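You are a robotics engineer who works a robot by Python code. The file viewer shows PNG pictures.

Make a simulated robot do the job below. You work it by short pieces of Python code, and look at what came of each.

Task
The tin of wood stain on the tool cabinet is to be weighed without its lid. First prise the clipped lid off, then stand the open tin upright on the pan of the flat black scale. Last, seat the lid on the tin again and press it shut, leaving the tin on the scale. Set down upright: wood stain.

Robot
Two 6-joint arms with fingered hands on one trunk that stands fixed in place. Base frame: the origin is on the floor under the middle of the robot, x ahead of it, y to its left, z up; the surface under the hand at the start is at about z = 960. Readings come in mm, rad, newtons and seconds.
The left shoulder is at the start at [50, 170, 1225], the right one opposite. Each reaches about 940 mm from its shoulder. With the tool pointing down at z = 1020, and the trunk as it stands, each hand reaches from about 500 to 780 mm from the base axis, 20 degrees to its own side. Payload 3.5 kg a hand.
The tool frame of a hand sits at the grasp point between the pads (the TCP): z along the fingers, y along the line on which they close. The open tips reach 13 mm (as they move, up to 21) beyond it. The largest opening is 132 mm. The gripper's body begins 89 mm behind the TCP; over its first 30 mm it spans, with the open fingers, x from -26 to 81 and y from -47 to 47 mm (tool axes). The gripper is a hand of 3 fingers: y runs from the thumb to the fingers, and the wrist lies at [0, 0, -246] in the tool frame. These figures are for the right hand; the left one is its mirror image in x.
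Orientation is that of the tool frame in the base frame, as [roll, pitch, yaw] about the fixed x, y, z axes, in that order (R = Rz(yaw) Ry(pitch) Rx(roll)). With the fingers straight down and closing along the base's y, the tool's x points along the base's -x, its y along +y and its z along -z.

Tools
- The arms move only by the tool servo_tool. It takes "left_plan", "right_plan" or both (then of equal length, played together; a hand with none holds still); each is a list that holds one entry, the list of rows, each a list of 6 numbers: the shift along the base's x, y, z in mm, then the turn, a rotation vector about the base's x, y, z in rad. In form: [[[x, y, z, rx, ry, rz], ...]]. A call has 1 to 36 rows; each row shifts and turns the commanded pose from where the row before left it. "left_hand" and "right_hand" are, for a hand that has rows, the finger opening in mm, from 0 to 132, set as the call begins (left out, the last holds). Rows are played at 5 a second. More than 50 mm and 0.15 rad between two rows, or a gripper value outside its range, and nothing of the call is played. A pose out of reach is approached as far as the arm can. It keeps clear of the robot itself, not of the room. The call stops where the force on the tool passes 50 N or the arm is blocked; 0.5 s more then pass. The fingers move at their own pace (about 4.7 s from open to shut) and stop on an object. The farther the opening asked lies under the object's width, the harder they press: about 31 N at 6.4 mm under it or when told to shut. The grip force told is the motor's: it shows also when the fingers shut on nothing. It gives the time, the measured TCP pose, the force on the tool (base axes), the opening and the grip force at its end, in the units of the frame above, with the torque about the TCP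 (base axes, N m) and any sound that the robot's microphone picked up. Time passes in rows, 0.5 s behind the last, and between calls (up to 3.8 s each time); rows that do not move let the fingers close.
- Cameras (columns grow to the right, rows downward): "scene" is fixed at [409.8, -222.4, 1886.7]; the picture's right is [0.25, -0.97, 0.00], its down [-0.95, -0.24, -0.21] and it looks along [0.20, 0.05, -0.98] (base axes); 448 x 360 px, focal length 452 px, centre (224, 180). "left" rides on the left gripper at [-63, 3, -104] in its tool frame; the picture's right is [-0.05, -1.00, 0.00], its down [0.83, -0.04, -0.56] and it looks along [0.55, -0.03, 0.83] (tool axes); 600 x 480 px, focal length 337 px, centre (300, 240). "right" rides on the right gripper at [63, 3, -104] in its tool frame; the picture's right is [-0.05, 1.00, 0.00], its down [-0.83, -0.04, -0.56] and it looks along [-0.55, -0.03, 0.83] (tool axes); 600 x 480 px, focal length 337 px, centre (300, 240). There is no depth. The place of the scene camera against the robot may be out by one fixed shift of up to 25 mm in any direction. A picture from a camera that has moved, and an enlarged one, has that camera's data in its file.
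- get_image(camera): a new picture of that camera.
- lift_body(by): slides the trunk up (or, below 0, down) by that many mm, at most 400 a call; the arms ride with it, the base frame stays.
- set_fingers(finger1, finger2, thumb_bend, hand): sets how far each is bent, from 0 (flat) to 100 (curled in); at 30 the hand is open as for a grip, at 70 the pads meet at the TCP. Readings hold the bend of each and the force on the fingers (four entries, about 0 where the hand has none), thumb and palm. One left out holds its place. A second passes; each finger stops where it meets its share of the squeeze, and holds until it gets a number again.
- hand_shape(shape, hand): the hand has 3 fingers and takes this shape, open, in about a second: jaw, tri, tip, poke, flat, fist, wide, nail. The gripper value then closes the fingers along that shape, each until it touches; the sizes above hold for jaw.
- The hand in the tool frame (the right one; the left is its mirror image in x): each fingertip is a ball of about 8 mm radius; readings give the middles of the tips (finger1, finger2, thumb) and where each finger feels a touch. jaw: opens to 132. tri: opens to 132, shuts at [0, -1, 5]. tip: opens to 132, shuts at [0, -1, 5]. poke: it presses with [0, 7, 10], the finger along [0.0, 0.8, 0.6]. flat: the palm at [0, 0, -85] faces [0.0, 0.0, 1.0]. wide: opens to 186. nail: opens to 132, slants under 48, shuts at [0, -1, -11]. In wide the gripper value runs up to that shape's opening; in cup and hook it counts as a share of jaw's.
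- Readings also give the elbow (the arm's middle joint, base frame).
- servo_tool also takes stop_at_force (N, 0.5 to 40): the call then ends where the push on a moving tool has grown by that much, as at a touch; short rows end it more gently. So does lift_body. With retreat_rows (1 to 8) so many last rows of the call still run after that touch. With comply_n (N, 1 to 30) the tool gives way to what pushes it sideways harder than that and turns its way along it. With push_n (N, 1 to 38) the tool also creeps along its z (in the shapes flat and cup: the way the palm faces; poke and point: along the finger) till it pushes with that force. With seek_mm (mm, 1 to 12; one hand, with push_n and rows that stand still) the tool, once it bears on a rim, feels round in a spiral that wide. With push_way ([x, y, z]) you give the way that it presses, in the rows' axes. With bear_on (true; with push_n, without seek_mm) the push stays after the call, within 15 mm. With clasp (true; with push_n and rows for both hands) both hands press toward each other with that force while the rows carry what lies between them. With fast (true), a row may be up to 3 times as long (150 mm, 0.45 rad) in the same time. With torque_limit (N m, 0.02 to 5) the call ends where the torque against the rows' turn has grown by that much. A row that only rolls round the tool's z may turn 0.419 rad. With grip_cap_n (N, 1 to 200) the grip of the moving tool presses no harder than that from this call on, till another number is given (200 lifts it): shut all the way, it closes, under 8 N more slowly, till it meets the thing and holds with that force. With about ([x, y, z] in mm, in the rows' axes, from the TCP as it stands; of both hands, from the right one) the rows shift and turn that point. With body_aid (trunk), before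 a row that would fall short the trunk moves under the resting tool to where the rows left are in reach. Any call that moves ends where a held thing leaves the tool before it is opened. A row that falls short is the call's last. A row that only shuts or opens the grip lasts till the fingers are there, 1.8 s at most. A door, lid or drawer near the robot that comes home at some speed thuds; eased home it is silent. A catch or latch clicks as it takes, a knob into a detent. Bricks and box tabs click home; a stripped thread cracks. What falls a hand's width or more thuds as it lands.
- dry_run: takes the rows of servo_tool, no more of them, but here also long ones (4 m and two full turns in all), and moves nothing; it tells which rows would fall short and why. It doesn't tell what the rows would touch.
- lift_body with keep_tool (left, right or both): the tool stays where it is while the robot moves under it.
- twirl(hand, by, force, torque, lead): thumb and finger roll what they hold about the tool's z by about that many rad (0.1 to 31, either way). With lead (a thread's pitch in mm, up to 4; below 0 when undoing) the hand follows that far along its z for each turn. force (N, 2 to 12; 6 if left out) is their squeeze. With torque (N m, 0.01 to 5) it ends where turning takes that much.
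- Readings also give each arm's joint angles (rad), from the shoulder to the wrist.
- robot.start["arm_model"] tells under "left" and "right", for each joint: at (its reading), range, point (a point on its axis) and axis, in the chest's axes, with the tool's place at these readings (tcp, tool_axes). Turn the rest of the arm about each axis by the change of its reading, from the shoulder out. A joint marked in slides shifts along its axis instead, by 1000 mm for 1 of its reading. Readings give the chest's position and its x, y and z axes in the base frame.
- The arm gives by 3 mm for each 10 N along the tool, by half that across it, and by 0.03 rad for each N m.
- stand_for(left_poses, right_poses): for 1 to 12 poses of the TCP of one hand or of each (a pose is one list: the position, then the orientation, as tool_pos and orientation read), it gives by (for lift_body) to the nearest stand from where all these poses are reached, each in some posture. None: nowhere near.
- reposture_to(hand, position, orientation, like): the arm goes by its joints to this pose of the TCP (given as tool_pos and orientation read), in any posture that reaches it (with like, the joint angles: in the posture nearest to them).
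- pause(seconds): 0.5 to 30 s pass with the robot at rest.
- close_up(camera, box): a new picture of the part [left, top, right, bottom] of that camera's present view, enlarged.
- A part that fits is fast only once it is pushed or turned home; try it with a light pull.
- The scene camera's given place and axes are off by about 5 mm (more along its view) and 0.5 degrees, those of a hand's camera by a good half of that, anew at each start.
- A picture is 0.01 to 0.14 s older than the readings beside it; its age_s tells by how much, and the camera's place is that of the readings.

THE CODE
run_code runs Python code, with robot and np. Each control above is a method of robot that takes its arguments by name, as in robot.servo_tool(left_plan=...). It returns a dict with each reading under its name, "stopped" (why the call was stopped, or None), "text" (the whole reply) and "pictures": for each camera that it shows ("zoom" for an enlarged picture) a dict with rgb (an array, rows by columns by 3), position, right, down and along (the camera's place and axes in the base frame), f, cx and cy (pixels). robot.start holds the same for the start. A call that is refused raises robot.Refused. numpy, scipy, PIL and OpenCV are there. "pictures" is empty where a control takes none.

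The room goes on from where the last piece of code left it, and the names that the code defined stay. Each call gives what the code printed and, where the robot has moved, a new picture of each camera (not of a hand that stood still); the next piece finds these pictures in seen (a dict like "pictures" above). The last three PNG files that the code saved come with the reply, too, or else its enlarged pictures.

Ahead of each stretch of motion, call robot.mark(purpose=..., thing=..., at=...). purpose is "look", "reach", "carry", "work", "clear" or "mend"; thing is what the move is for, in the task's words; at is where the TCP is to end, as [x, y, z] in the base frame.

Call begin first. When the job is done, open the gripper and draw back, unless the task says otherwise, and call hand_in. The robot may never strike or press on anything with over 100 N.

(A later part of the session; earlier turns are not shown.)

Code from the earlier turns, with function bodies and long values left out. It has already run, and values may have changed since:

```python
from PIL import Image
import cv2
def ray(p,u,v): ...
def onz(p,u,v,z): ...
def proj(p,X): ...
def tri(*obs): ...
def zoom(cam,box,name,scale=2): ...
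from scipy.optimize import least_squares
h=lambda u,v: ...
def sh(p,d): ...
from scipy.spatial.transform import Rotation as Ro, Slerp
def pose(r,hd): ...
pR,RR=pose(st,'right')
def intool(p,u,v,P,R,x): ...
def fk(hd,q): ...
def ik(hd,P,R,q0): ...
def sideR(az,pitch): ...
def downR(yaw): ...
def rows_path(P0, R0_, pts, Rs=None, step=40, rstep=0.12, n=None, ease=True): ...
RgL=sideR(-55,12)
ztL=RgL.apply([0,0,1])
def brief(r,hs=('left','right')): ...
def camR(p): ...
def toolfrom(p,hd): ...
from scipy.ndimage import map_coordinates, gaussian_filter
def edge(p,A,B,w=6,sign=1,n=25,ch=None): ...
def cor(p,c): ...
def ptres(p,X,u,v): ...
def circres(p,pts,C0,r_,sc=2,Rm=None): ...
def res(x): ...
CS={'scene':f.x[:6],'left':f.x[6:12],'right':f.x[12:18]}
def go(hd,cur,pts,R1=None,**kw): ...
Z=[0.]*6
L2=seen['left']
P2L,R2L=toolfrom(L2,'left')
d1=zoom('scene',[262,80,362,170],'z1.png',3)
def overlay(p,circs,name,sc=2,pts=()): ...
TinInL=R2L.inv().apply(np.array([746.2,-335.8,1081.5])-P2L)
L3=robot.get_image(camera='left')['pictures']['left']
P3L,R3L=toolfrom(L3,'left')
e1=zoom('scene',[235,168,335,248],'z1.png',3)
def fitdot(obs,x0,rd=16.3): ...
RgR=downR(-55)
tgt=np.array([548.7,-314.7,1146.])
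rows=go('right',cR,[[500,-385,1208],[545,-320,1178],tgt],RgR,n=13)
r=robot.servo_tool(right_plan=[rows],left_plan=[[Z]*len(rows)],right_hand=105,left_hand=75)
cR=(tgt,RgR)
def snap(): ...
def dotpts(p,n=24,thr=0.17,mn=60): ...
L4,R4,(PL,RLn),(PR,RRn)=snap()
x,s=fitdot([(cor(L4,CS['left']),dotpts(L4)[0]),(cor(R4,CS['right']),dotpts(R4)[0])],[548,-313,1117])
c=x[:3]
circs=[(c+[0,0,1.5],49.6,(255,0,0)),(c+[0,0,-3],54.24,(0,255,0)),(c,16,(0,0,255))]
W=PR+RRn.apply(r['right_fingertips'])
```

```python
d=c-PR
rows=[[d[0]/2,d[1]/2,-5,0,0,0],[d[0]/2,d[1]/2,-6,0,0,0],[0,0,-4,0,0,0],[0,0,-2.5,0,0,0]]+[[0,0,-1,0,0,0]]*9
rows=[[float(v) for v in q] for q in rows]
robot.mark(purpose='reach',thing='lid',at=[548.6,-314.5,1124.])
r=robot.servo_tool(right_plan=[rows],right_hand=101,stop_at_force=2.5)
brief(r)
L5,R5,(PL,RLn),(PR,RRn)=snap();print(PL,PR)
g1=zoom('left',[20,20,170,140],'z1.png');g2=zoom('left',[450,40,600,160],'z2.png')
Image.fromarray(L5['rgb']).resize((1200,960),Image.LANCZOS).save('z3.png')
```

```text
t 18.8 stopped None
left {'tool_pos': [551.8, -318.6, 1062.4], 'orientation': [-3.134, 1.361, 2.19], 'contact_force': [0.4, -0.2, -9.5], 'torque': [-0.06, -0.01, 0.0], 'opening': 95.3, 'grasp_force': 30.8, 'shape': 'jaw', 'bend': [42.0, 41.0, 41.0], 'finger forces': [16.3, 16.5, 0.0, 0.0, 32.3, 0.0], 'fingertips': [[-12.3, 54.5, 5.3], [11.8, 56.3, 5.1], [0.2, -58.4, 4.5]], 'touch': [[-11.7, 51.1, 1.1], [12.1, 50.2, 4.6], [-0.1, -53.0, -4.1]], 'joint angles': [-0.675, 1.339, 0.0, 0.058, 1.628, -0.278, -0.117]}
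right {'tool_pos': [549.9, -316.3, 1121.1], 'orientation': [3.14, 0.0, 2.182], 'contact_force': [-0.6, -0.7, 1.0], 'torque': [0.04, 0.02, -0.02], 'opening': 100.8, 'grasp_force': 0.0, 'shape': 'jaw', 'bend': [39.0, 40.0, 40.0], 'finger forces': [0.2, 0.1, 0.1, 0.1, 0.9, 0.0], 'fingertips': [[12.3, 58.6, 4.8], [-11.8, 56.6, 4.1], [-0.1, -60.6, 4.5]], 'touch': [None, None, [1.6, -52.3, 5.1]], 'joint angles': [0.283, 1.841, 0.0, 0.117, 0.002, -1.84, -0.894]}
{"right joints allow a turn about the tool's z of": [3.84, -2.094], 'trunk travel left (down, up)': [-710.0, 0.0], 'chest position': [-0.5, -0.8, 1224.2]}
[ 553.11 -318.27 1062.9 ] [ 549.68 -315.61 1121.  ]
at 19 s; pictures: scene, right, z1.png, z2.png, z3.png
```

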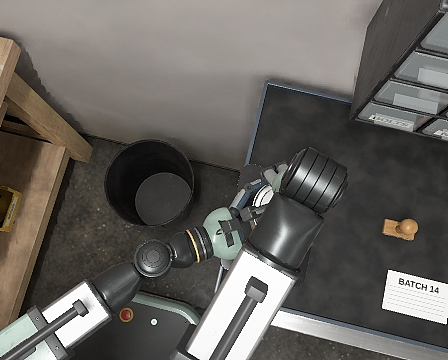

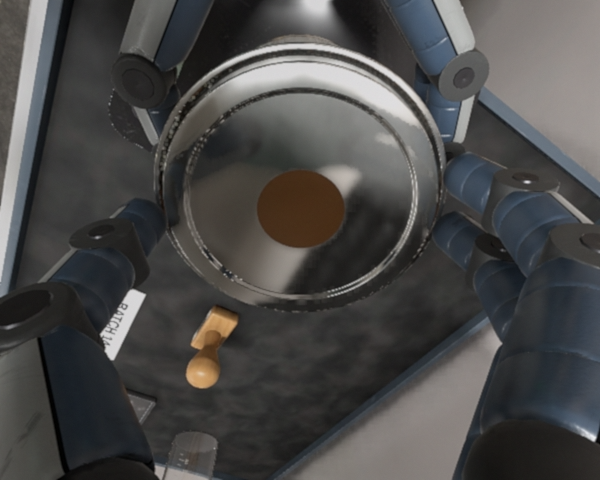

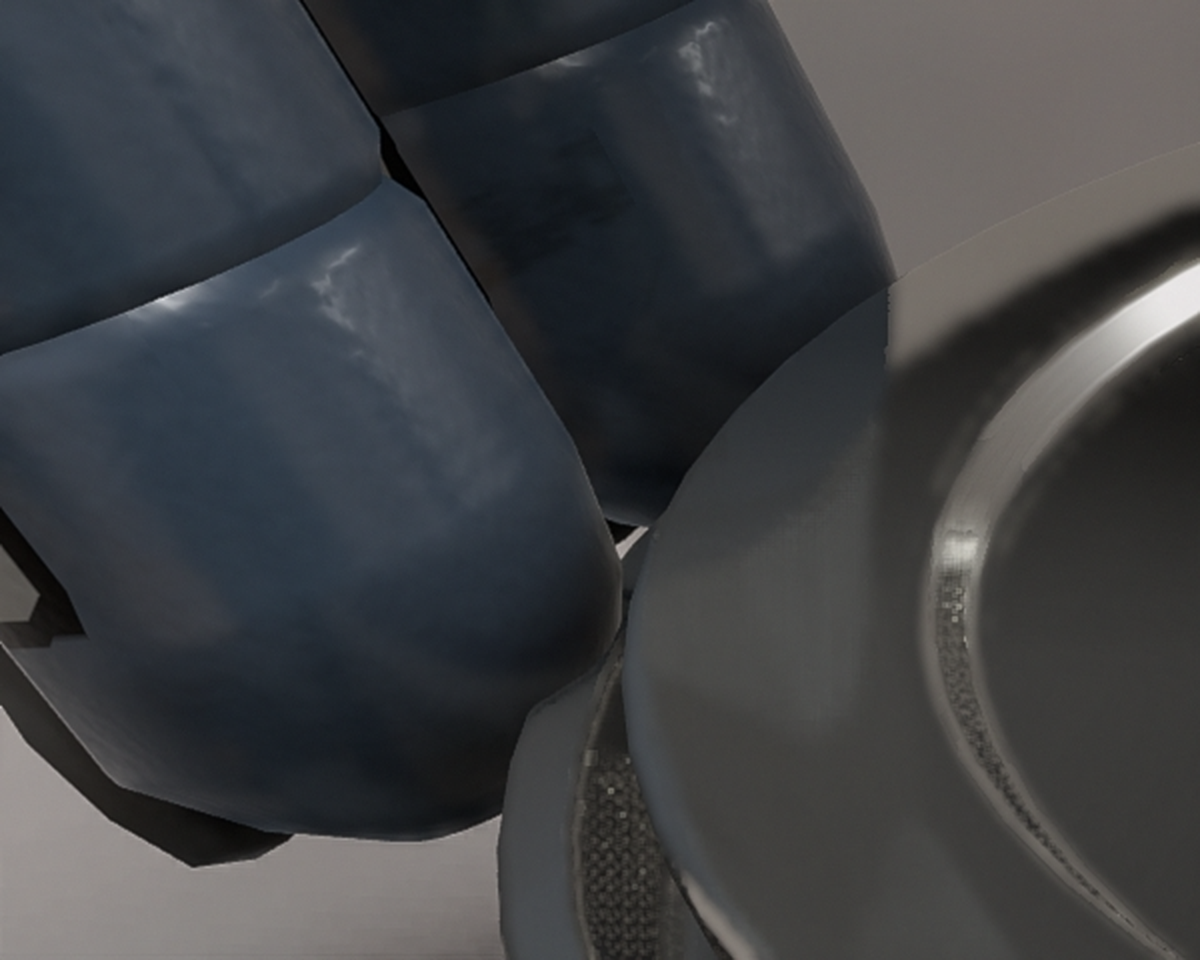

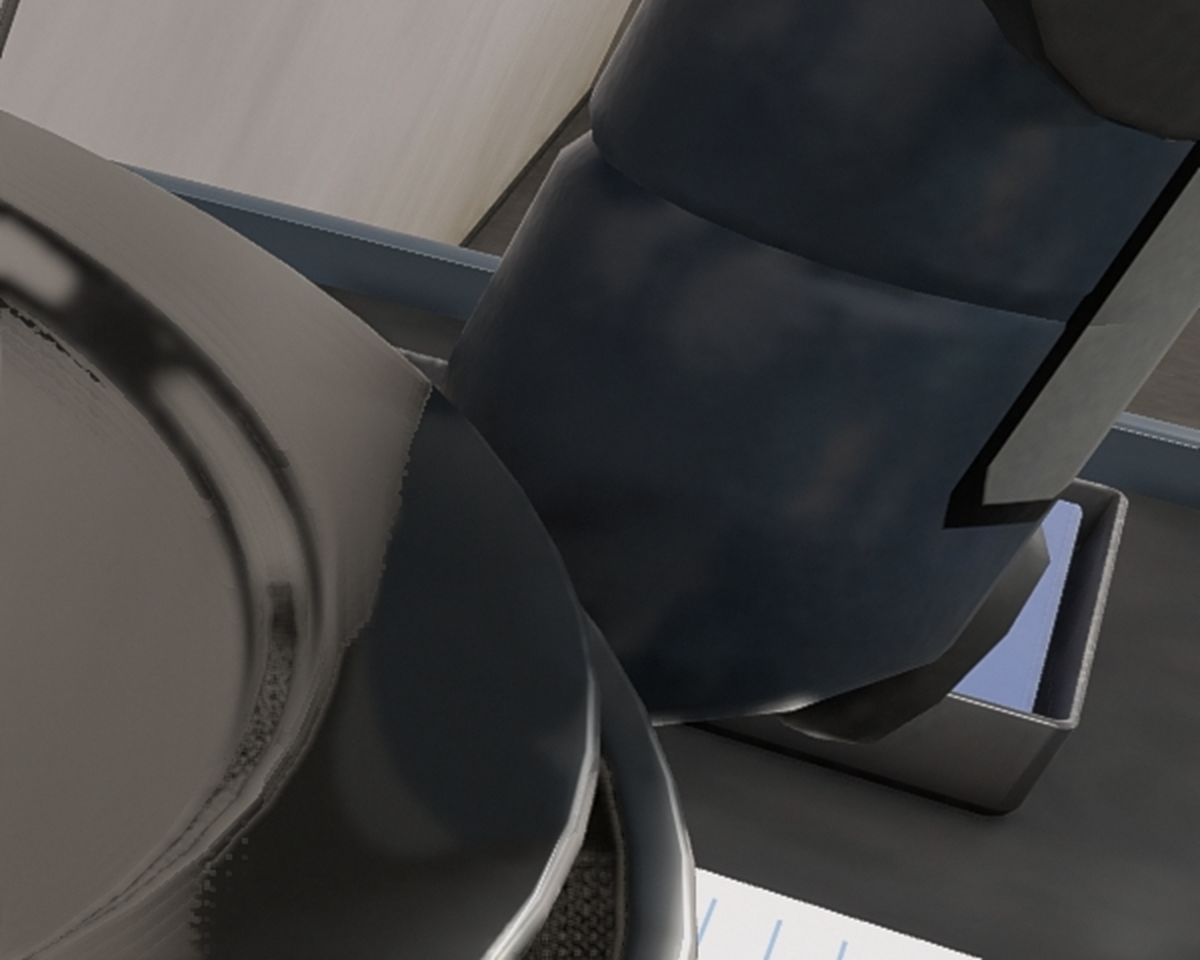

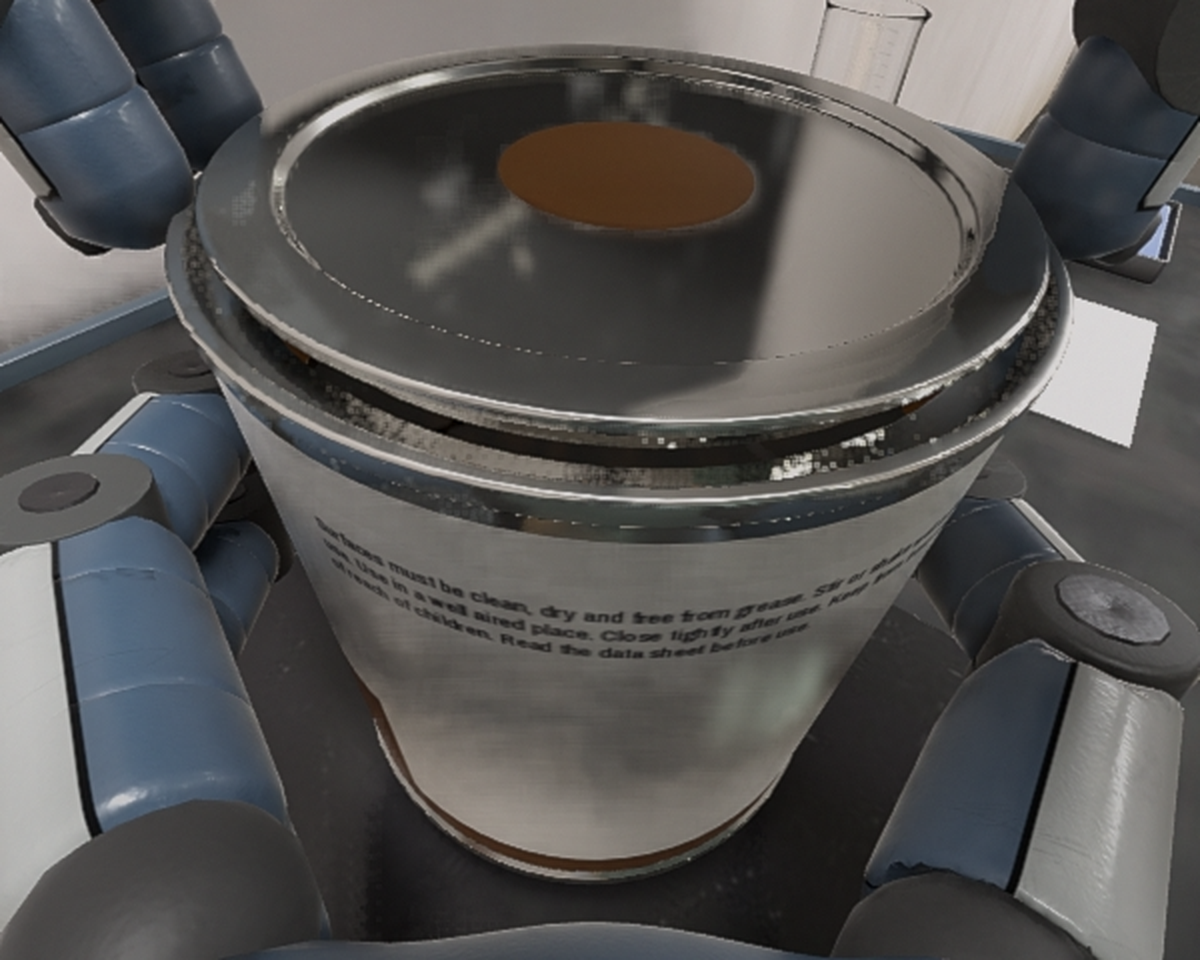

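```python
cR=(cR[0]+np.array(rows)[:,:3].sum(0),RgR);print(cR[0])
x,s=fitdot([(cor(L5,CS['left']),dotpts(L5)[0]),(cor(R5,CS['right']),dotpts(R5)[0])],[548,-313,1117]);print(x,s,RRn.inv().apply(x[:3]-PR))
c=x[:3]
circs=[(c+[0,0,1.5],49.6,(255,0,0)),(c+[0,0,-3],54.24,(0,255,0)),(c,16,(0,0,255))]
W=PR+RRn.apply(r['right_fingertips']+[r['right_touch'][2]])
Rv=RRn*Ro.from_euler('y',90,degrees=True)
balls=[(W[i],[8,8,9][i],(255,255,0),Rv) for i in range(3)]
overlay(cor(g1,CS['left']),circs+balls,'z1.png',pts=W)
overlay(cor(g2,CS['left']),circs+balls,'z2.png',pts=W)
g3=robot.close_up(camera='right',box=[90,150,230,262])['pictures']['zoom'];g4=robot.close_up(camera='right',box=[380,140,520,252])['pictures']['zoom']
Image.fromarray((255*(np.hstack([g3['rgb'],g4['rgb']])/255)**0.7).astype(np.uint8)).resize((1800,720),Image.LANCZOS).save('z3.png')
```

```text
[ 549.34 -316.73 1119.5 ]
[ 549.44 -314.47 1116.18   15.98] 0.29195744366048276 [1.06 0.45 4.82]
at 19 s; pictures: z1.png, z2.png, z3.png
```

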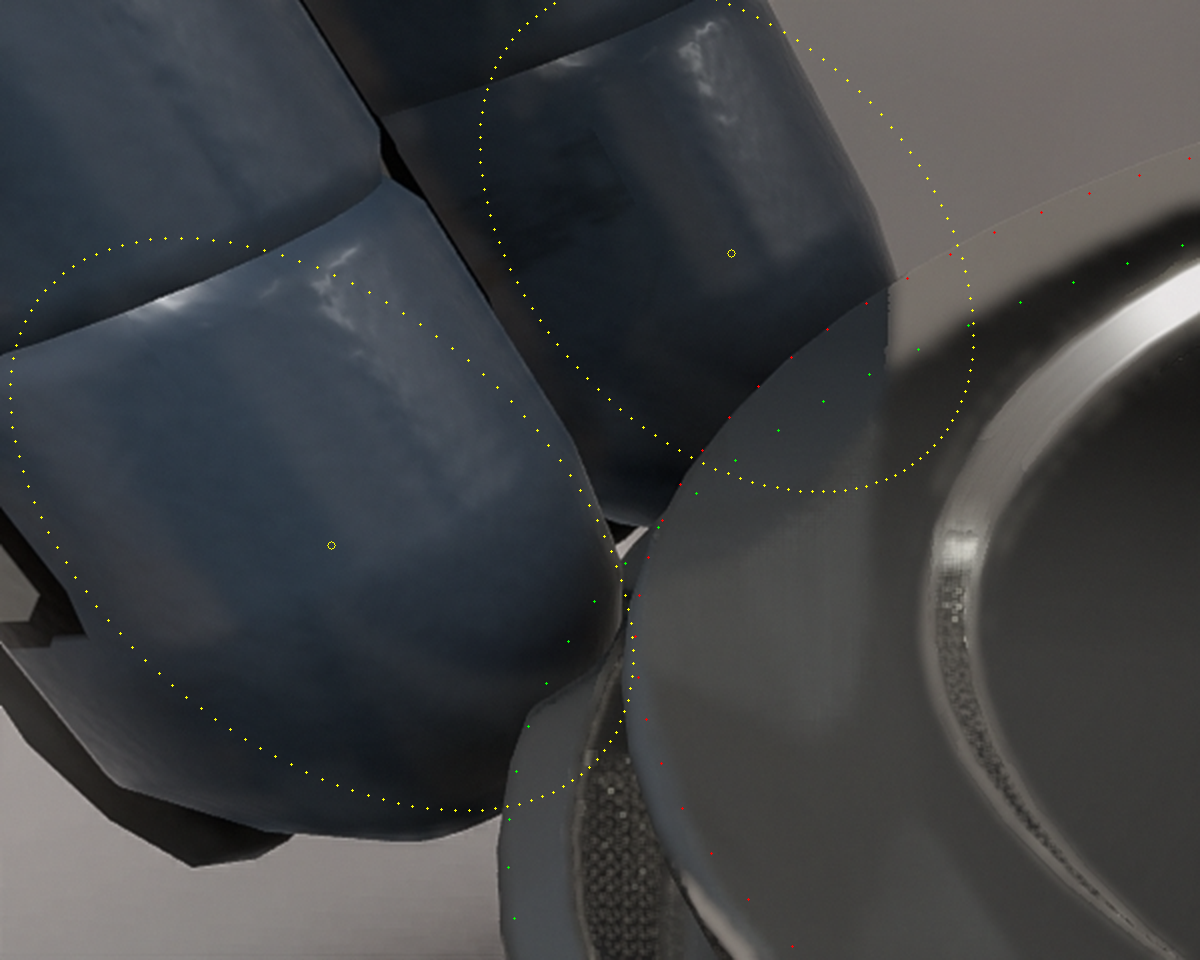

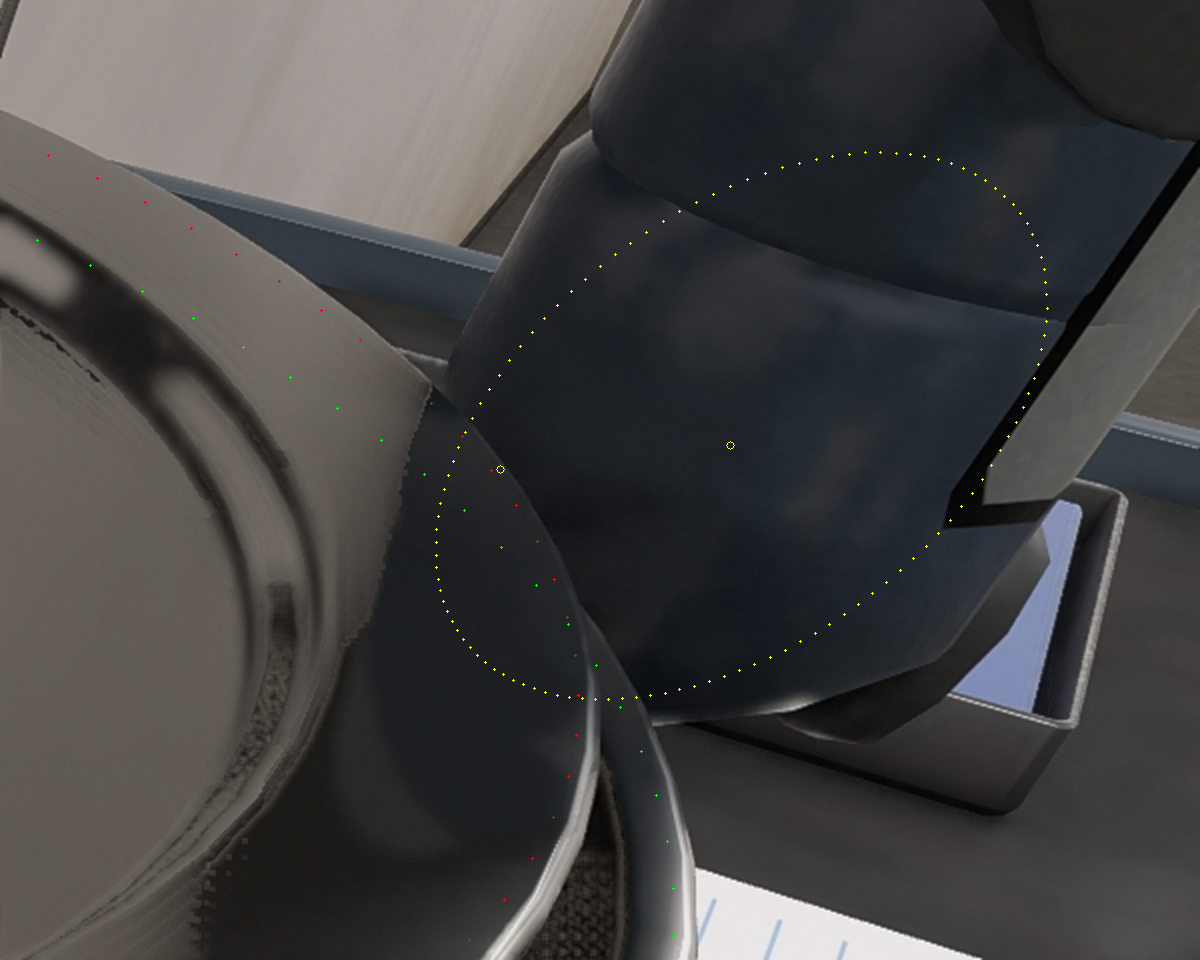

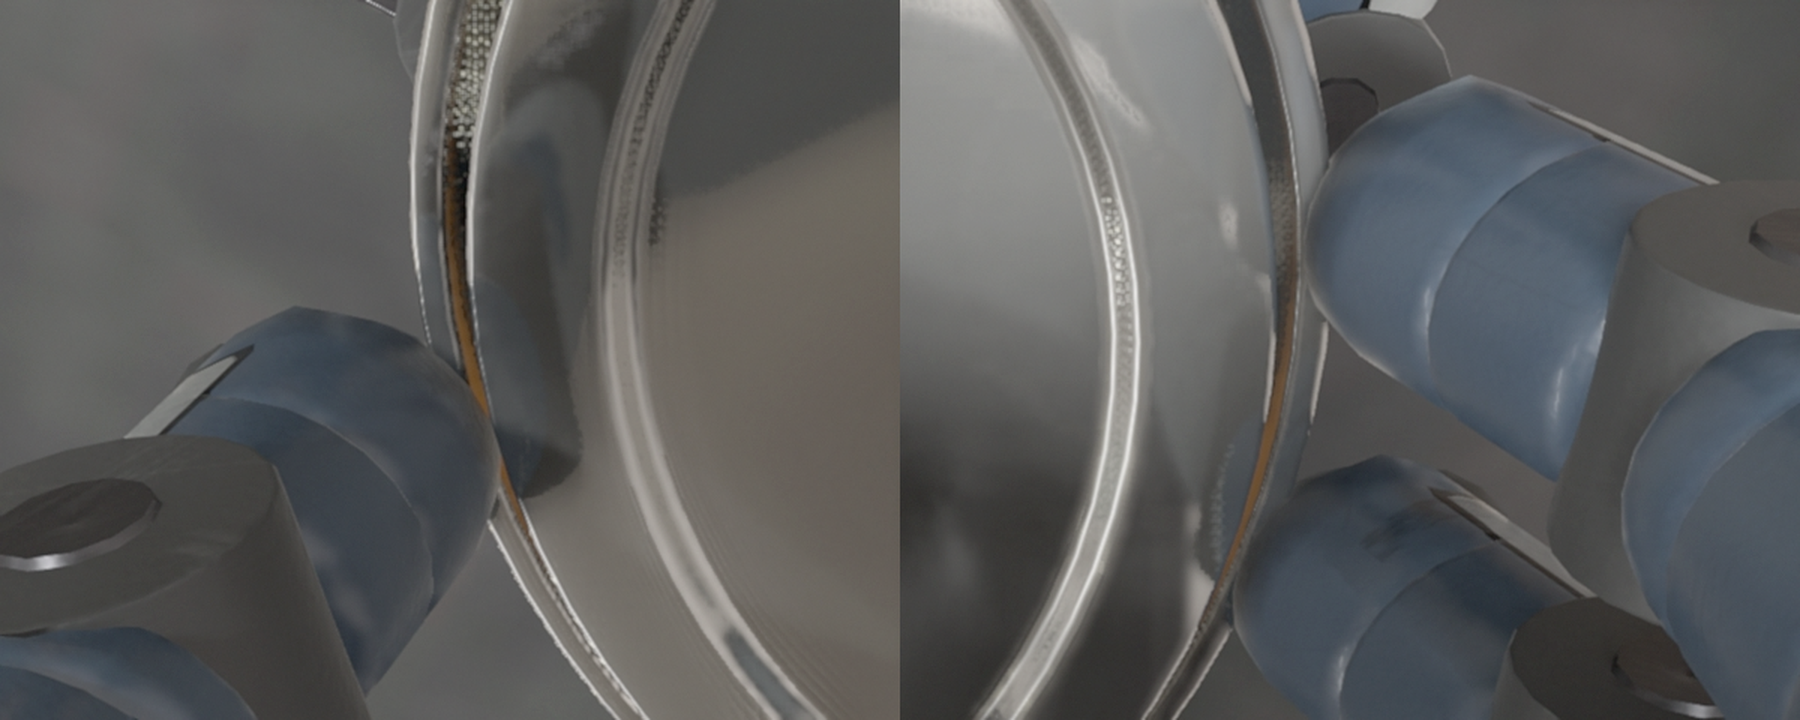

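```python
robot.mark(purpose='reach',thing='lid',at=[549.5,-315.,1121.])
r=robot.servo_tool(right_plan=[[[-0.2,0.8,0,0,0,0],Z,Z]],right_hand=70,grip_cap_n=5)
cR=(cR[0]+[-0.2,0.8,0],RgR)
brief(r)
def views():
    global L5,R5,PL,RLn,PR,RRn
    L5,R5,(PL,RLn),(PR,RRn)=snap();print('PL',PL,'PR',PR)
    g1=robot.close_up(camera='left',box=[20,20,170,140])['pictures']['zoom'];g2=robot.close_up(camera='left',box=[450,40,600,160])['pictures']['zoom']
    g3=robot.close_up(camera='right',box=[90,150,230,262])['pictures']['zoom'];g4=robot.close_up(camera='right',box=[380,140,520,252])['pictures']['zoom']
    Image.fromarray((255*(np.vstack([np.hstack([g1['rgb'],g2['rgb']]),np.hstack([g3['rgb'],g4['rgb']])])/255)**0.7).astype(np.uint8)).save('z1.png')
    Image.fromarray(L5['rgb']).resize((1200,960),Image.LANCZOS).save('z2.png')
views()
```

```text
t 19.8 stopped None
left {'tool_pos': [551.6, -318.3, 1062.5], 'orientation': [-3.133, 1.363, 2.192], 'contact_force': [0.7, 0.9, -8.3], 'mean force': [1.04, 1.13, -8.74], 'torque': [-0.09, -0.02, 0.02], 'opening': 94.7, 'grasp_force': 31.4, 'shape': 'jaw', 'bend': [42.0, 41.0, 41.0], 'finger forces': [16.3, 17.0, 0.0, 0.1, 32.7, 0.0], 'fingertips': [[-12.3, 54.5, 5.3], [11.8, 56.3, 5.1], [0.2, -58.4, 4.5]], 'touch': [[-11.6, 51.0, 1.4], [12.6, 50.7, 4.7], [-0.5, -52.9, -3.4]], 'joint angles': [-0.675, 1.339, 0.0, 0.058, 1.63, -0.279, -0.12]}
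right {'tool_pos': [548.4, -313.3, 1121.3], 'orientation': [3.14, 0.0, 2.182], 'contact_force': [-0.8, -1.2, -0.3], 'mean force': [-1.03, -0.5, -0.18], 'torque': [0.0, -0.01, -0.03], 'opening': 97.7, 'grasp_force': 5.0, 'shape': 'jaw', 'bend': [41.0, 41.0, 40.0], 'finger forces': [2.2, 2.1, 0.1, 0.0, 5.2, 0.0], 'fingertips': [[12.7, 56.1, 4.6], [-12.7, 55.9, 4.6], [-0.3, -58.9, 4.2]], 'touch': [[10.9, 50.3, 5.9], [-9.9, 49.3, 6.9], [-0.2, -52.5, 3.8]], 'joint angles': [0.281, 1.843, 0.0, 0.117, 0.002, -1.841, -0.892]}
{"right joints allow a turn about the tool's z of": [3.84, -2.094], 'trunk travel left (down, up)': [-710.0, 0.0], 'chest position': [-0.5, -0.8, 1224.2]}
PL [ 551.72 -318.25 1062.95] PR [ 548.89 -313.92 1121.03]
at 20 s; pictures: scene, right, z1.png, z2.png
```

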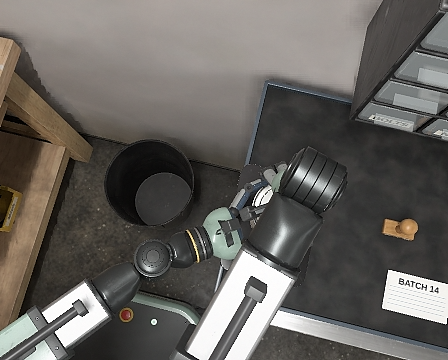

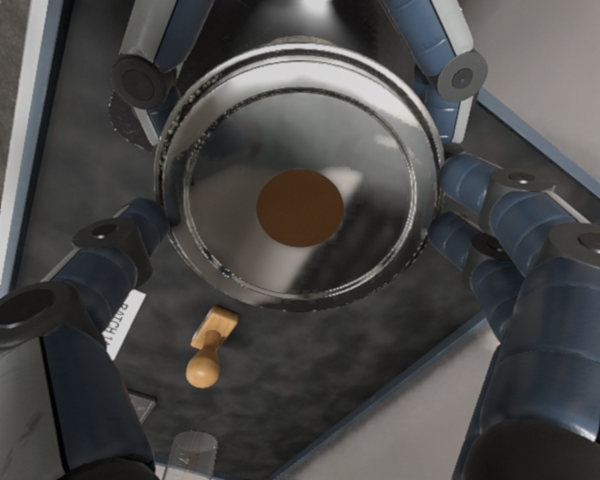

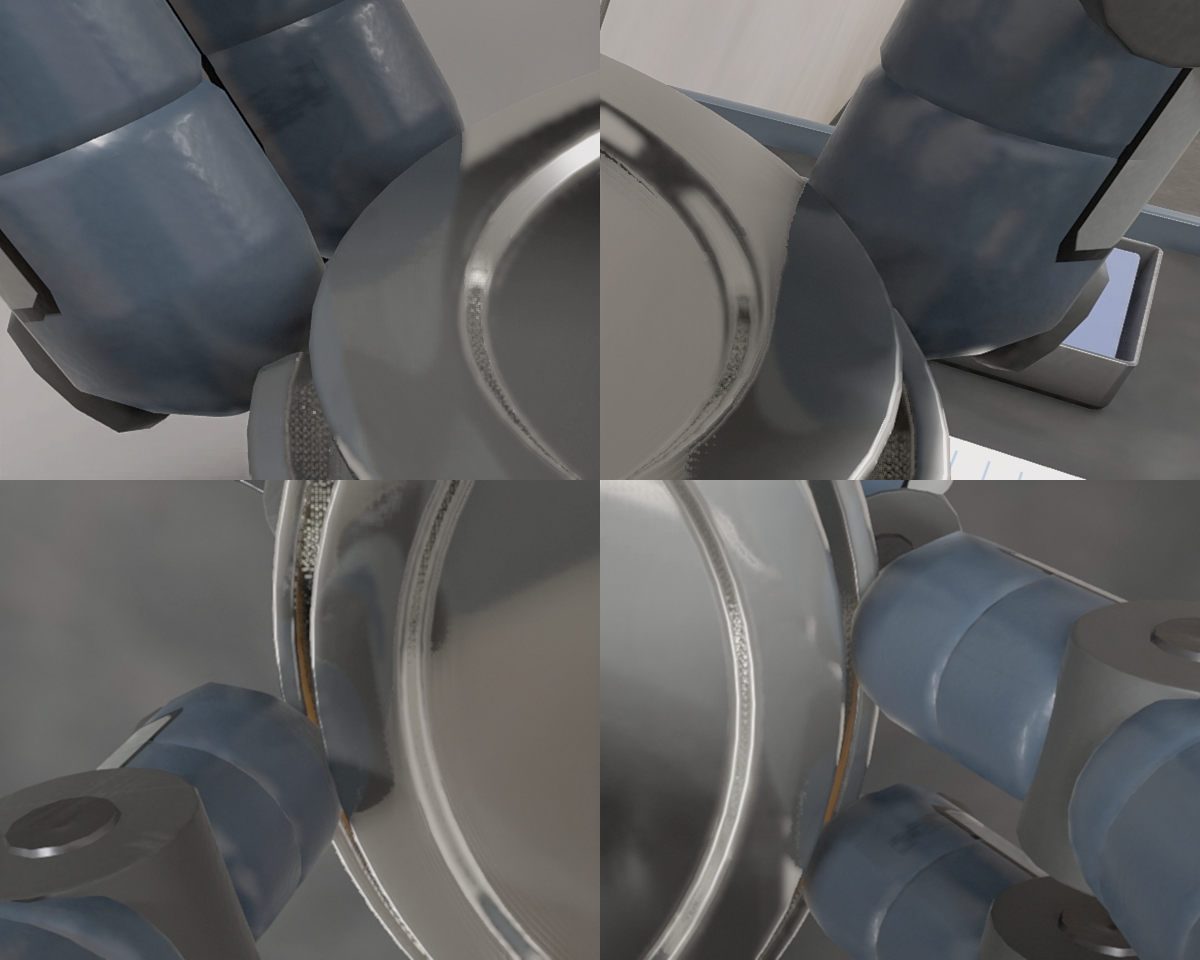

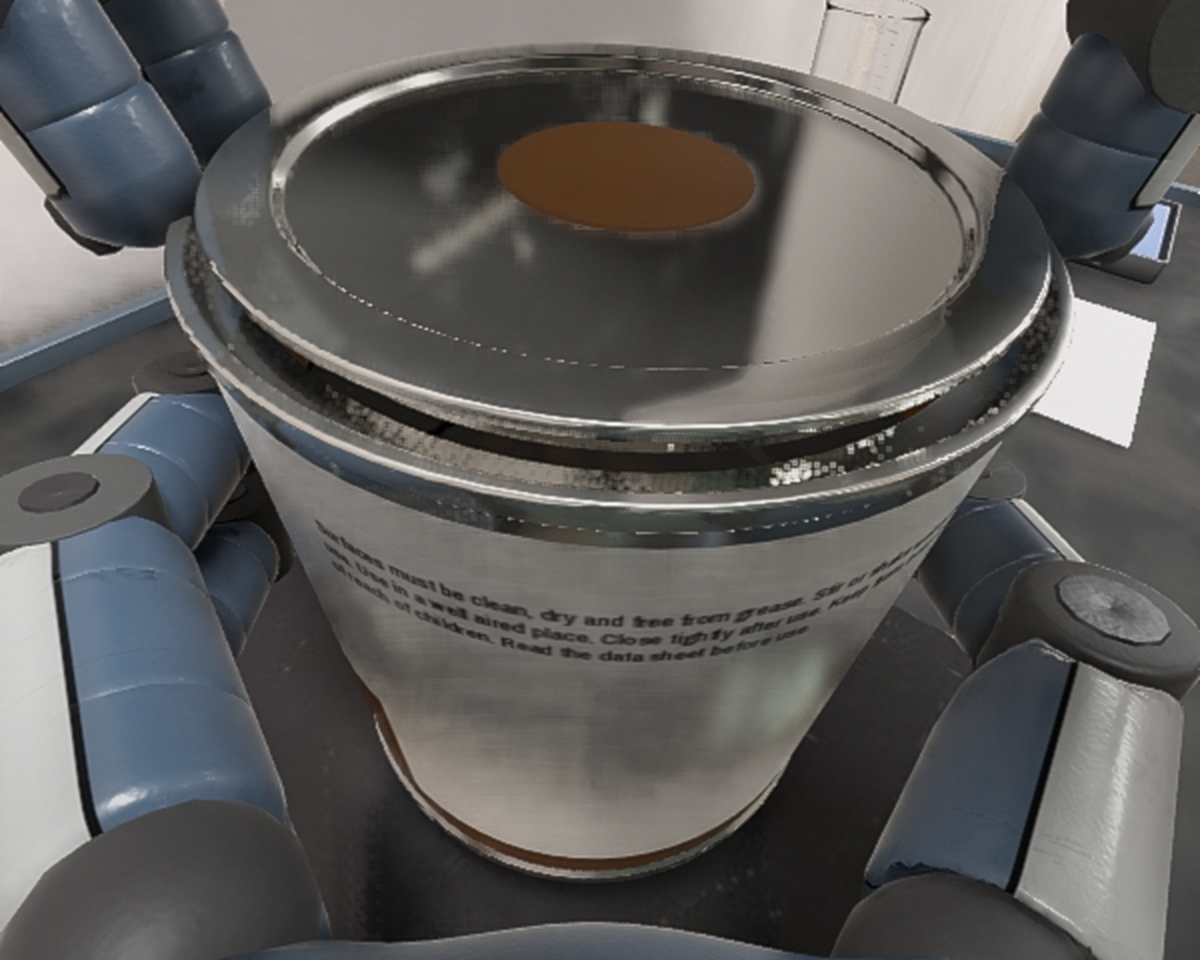

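```python
robot.mark(purpose='work',thing='lid',at=[549.,-314.,1132.])
r=robot.servo_tool(right_plan=[[Z,Z]],right_hand=70,grip_cap_n=200)
brief(r,['right'])
Rgrip=robot.get_image(camera='right')['pictures']['right']
yv=RgR.apply([0,1,0]);ax=np.cross(yv,[0,0,1])
def apply_rows(c,rows):
    P,R=c[0].copy(),c[1]
    for q in rows:P=P+q[:3];R=Ro.from_rotvec(q[3:])*R
    return P,R
rows=[[0,0,1.4]+[float(v) for v in ax*0.011]]*8
r=robot.servo_tool(right_plan=[rows]);cR=apply_rows(cR,rows)
brief(r);views()
```

```text
t 20.6 stopped None
right {'tool_pos': [548.4, -313.6, 1121.3], 'orientation': [3.14, 0.0, 2.182], 'contact_force': [-0.7, -1.9, 0.3], 'mean force': [-0.74, -1.1, -0.05], 'torque': [-0.04, 0.04, 0.0], 'opening': 93.0, 'grasp_force': 30.7, 'shape': 'jaw', 'bend': [41.0, 42.0, 42.0], 'finger forces': [14.2, 13.8, 0.1, 0.1, 29.2, 0.0], 'fingertips': [[12.0, 56.0, 4.3], [-11.9, 55.5, 6.4], [-0.7, -56.7, 4.6]], 'touch': [[11.1, 51.3, 5.8], [-9.5, 50.4, 6.4], [0.0, -50.9, 4.3]], 'joint angles': [0.283, 1.843, 0.0, 0.117, 0.002, -1.841, -0.892]}
{"right joints allow a turn about the tool's z of": [3.84, -2.094], 'trunk travel left (down, up)': [-710.0, 0.0], 'chest position': [-0.5, -0.8, 1224.2]}
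t 22.6 stopped None
left {'tool_pos': [551.4, -318.6, 1062.3], 'orientation': [-3.135, 1.364, 2.189], 'contact_force': [-0.3, 0.8, -9.1], 'torque': [-0.01, -0.04, 0.03], 'opening': 94.7, 'grasp_force': 31.1, 'shape': 'jaw', 'bend': [42.0, 41.0, 41.0], 'finger forces': [16.3, 16.6, 0.0, 0.1, 33.0, 0.0], 'fingertips': [[-12.3, 54.5, 5.3], [11.8, 56.3, 5.1], [0.2, -58.4, 4.5]], 'touch': [[-10.7, 51.6, 1.5], [12.2, 51.2, 4.6], [0.6, -52.8, -4.5]], 'joint angles': [-0.675, 1.339, 0.0, 0.058, 1.628, -0.278, -0.119]}
right {'tool_pos': [547.0, -315.4, 1132.9], 'orientation': [3.054, -0.003, 2.18], 'contact_force': [-0.6, -0.4, 0.6], 'torque': [0.02, 0.01, -0.03], 'opening': 92.6, 'grasp_force': 30.6, 'shape': 'jaw', 'bend': [41.0, 42.0, 42.0], 'finger forces': [15.0, 14.3, 0.1, 0.0, 29.1, 0.0], 'fingertips': [[12.0, 56.0, 4.3], [-11.9, 55.5, 6.4], [-0.7, -56.7, 4.6]], 'touch': [[11.1, 50.6, 4.5], [-9.5, 49.8, 5.7], [-0.1, -52.1, 3.8]], 'joint angles': [0.316, 1.866, 0.0, 0.108, 0.073, -1.815, -0.906]}
{"right joints allow a turn about the tool's z of": [3.84, -2.094], 'trunk travel left (down, up)': [-710.0, 0.0], 'chest position': [-0.6, -0.8, 1224.2], 'heard': 'pop'}
PL [ 551.43 -318.57 1062.79] PR [ 550.02 -316.18 1131.26]
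at 23 s; pictures: scene, right, z1.png, z2.png
```

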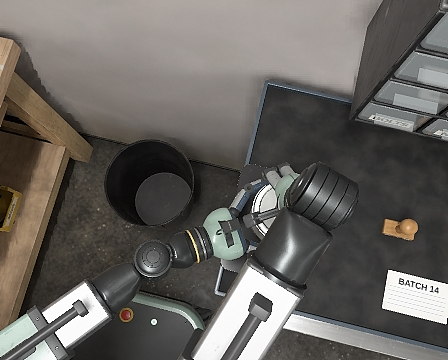

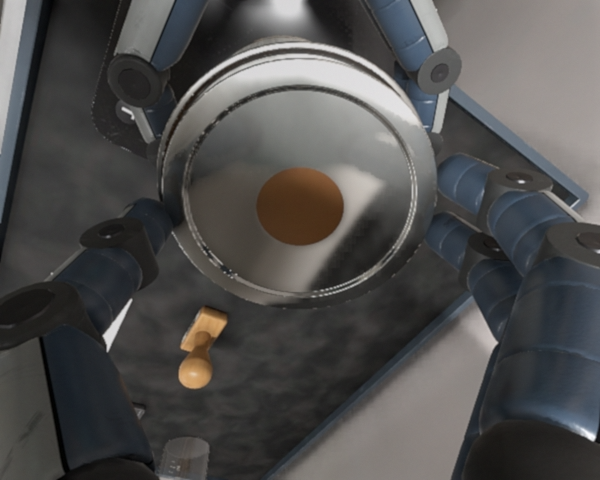

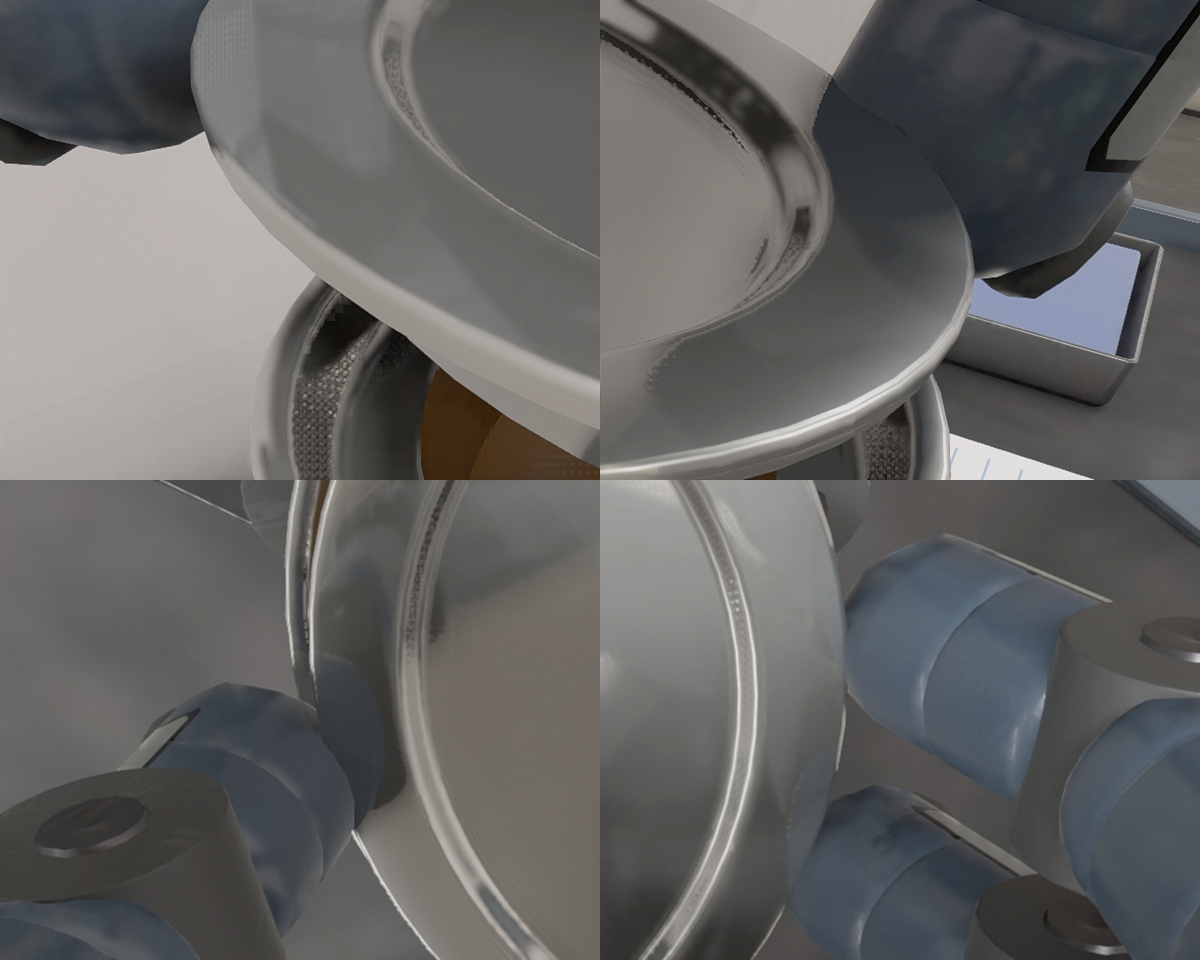

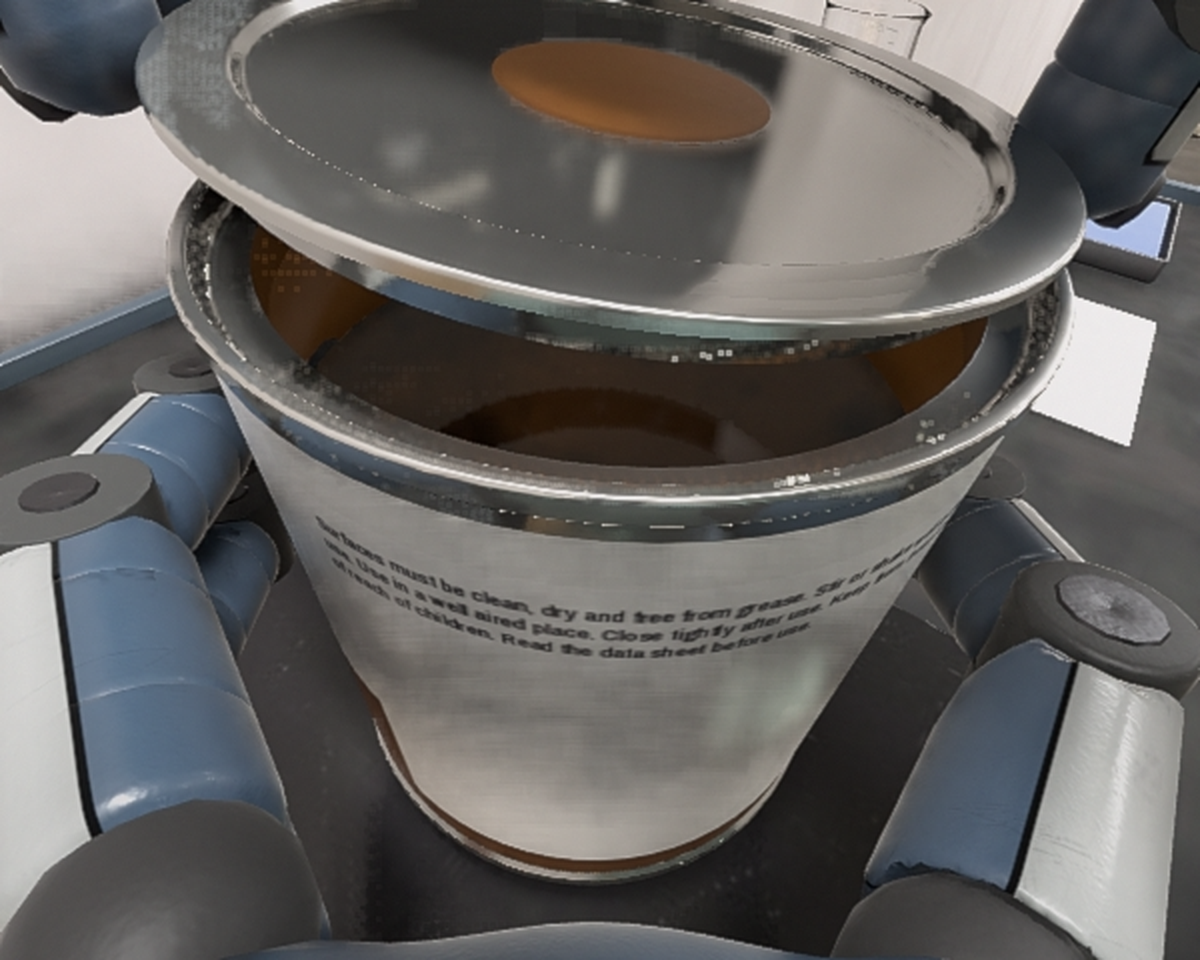

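```python
side=np.array([545.,-425,1180])
rowsR=go('right',cR,[cR[0]+[0,0,22],[548,-350,1176],side],RgR,n=8)
robot.mark(purpose='carry',thing='lid',at=[float(v) for v in side])
r=robot.servo_tool(right_plan=[rowsR]);cR=apply_rows(cR,rowsR)
brief(r,['right'])
yl=RgL.apply([0,1,0])
rowsL=[[-1,0.5,-4.5]+[float(v) for v in yl*0.006]]*3+[[0,0,-2,0,0,0]]+[[0,0,-1,0,0,0]]*9
robot.mark(purpose='carry',thing='open tin',at=[549.,-317.,1044.])
r=robot.servo_tool(left_plan=[rowsL],stop_at_force=6)
brief(r,['left'])
```

```text
t 24.6 stopped None
right {'tool_pos': [544.2, -424.9, 1182.6], 'orientation': [-3.14, -0.004, 2.182], 'contact_force': [-0.3, 0.8, 0.6], 'torque': [-0.04, 0.04, -0.01], 'opening': 92.6, 'grasp_force': 31.3, 'shape': 'jaw', 'bend': [41.0, 42.0, 42.0], 'finger forces': [15.1, 14.2, 0.0, 0.0, 29.1, 0.1], 'fingertips': [[12.0, 56.0, 4.3], [-11.9, 55.5, 6.4], [-0.7, -56.7, 4.6]], 'touch': [[11.4, 51.0, 5.2], [-9.7, 50.1, 5.7], [0.2, -52.1, 4.4]], 'joint angles': [0.475, 1.923, 0.0, 0.171, 0.0, -1.925, -1.086]}
{"right joints allow a turn about the tool's z of": [4.014, -1.92], 'trunk travel left (down, up)': [-710.0, 0.0], 'chest position': [-0.5, -0.9, 1224.2]}
t 27.3 stopped stopped in row 11 (left hand): the force on the tool changed by as much as was asked; the commanded pose now lies on the row's line, as far along as the tool got
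left {'tool_pos': [547.1, -316.3, 1044.2], 'orientation': [3.14, 1.341, 2.181], 'contact_force': [-0.6, -0.7, -3.5], 'torque': [0.06, -0.12, -0.02], 'opening': 94.7, 'grasp_force': 30.4, 'shape': 'jaw', 'bend': [42.0, 41.0, 41.0], 'finger forces': [16.2, 16.5, 0.0, 0.0, 33.3, 0.0], 'fingertips': [[-12.3, 54.5, 5.3], [11.8, 56.3, 5.1], [0.2, -58.4, 4.5]], 'touch': [[-10.4, 50.4, 2.3], [12.4, 51.3, 4.8], [0.2, -53.2, -4.0]], 'joint angles': [-0.679, 1.309, 0.0, 0.058, 1.658, -0.274, -0.157]}
{"left joints allow a turn about the tool's z of": [2.793, -3.142], 'trunk travel left (down, up)': [-710.0, 0.0], 'chest position': [-0.9, -0.9, 1224.1], 'stopped in row 11 (left hand)': "the force on the tool changed by as much as was asked; the commanded pose now lies on the row's line, as far along as the tool got"}
at 27 s; pictures: scene, right, left
```

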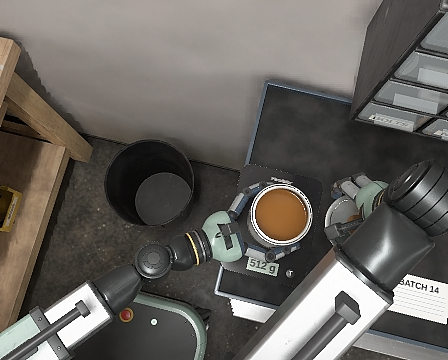

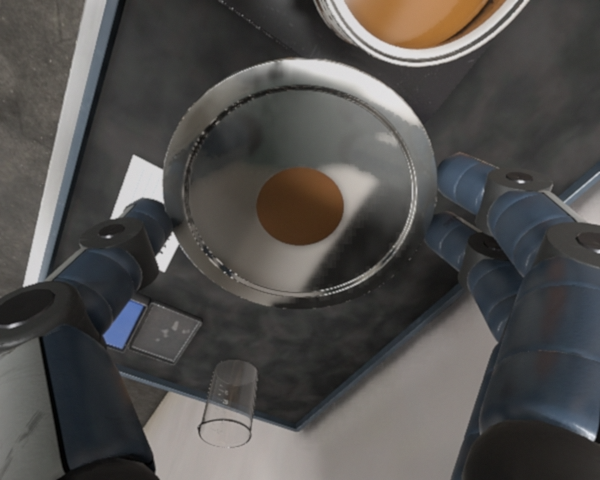

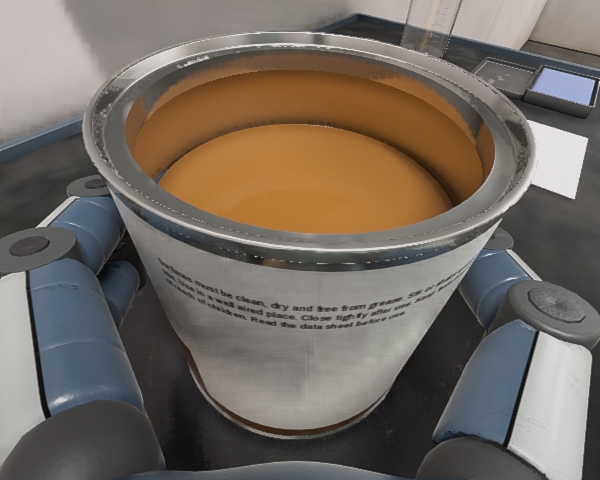

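```python
PLn,RLn=pose(r,'left')
back=PLn-ztL*115
robot.mark(purpose='clear',thing='open tin',at=[float(v) for v in back])
r=robot.servo_tool(left_plan=[[Z]],left_hand=132);brief(r,['left'])
rows=rows_path(PLn,RLn,[back],n=7)
r=robot.servo_tool(left_plan=[rows]);brief(r,['left'])
r=robot.pause(seconds=1.5)
s1=zoom('scene',[215,168,355,290],'z1.png',3)
s2=zoom('scene',[235,176,327,250],'z2.png',3)
l1=zoom('left',[210,0,425,172],'z3.png')
L6,R6,(PL,RLn),(PR,RRn)=snap();print(PL,PR)
```

```text
t 28.9 stopped None
left {'tool_pos': [547.1, -316.0, 1044.4], 'orientation': [-3.13, 1.341, 2.196], 'contact_force': [-0.1, -0.3, -0.3], 'mean force': [0.04, 0.09, -1.78], 'torque': [-0.01, 0.0, 0.02], 'opening': 132.1, 'grasp_force': 0.0, 'shape': 'jaw', 'bend': [30.0, 30.0, 30.0], 'finger forces': [0.0, 0.0, 0.1, 0.0, 0.1, 0.0], 'fingertips': [[-11.4, 73.4, 6.8], [12.3, 74.2, 5.8], [0.4, -75.0, 5.6]], 'joint angles': [-0.679, 1.309, 0.0, 0.058, 1.656, -0.274, -0.15]}
{"left joints allow a turn about the tool's z of": [2.793, -3.142], 'trunk travel left (down, up)': [-710.0, 0.0], 'chest position': [-0.4, -0.0, 1223.4]}
t 30.1 stopped None
left {'tool_pos': [515.0, -271.2, 1053.9], 'orientation': [-3.13, 1.341, 2.194], 'contact_force': [1.0, -0.4, 0.5], 'torque': [0.01, 0.02, -0.02], 'opening': 132.1, 'grasp_force': 0.1, 'shape': 'jaw', 'bend': [30.0, 30.0, 30.0], 'finger forces': [0.0, 0.1, 0.1, 0.0, 0.0, 0.0], 'fingertips': [[-11.4, 73.4, 6.8], [12.3, 74.2, 5.8], [-0.4, -75.2, 4.2]], 'joint angles': [-0.642, 1.3, 0.0, 0.003, 1.665, -0.311, -0.171]}
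{'left hand out of reach, approached as far as the arm can': 'row 4 (row 4: joint 3 at its end (1 is at the shoulder); short by 12.0 mm and 0.0 rad)', "left joints allow a turn about the tool's z of": [2.793, -3.142], 'trunk travel left (down, up)': [-710.0, 0.0], 'chest position': [-0.5, 0.1, 1223.4]}
[ 515.45 -271.71 1054.26] [ 545.1  -424.32 1179.77]
at 32 s; pictures: scene, left, z1.png, z2.png, z3.png
```

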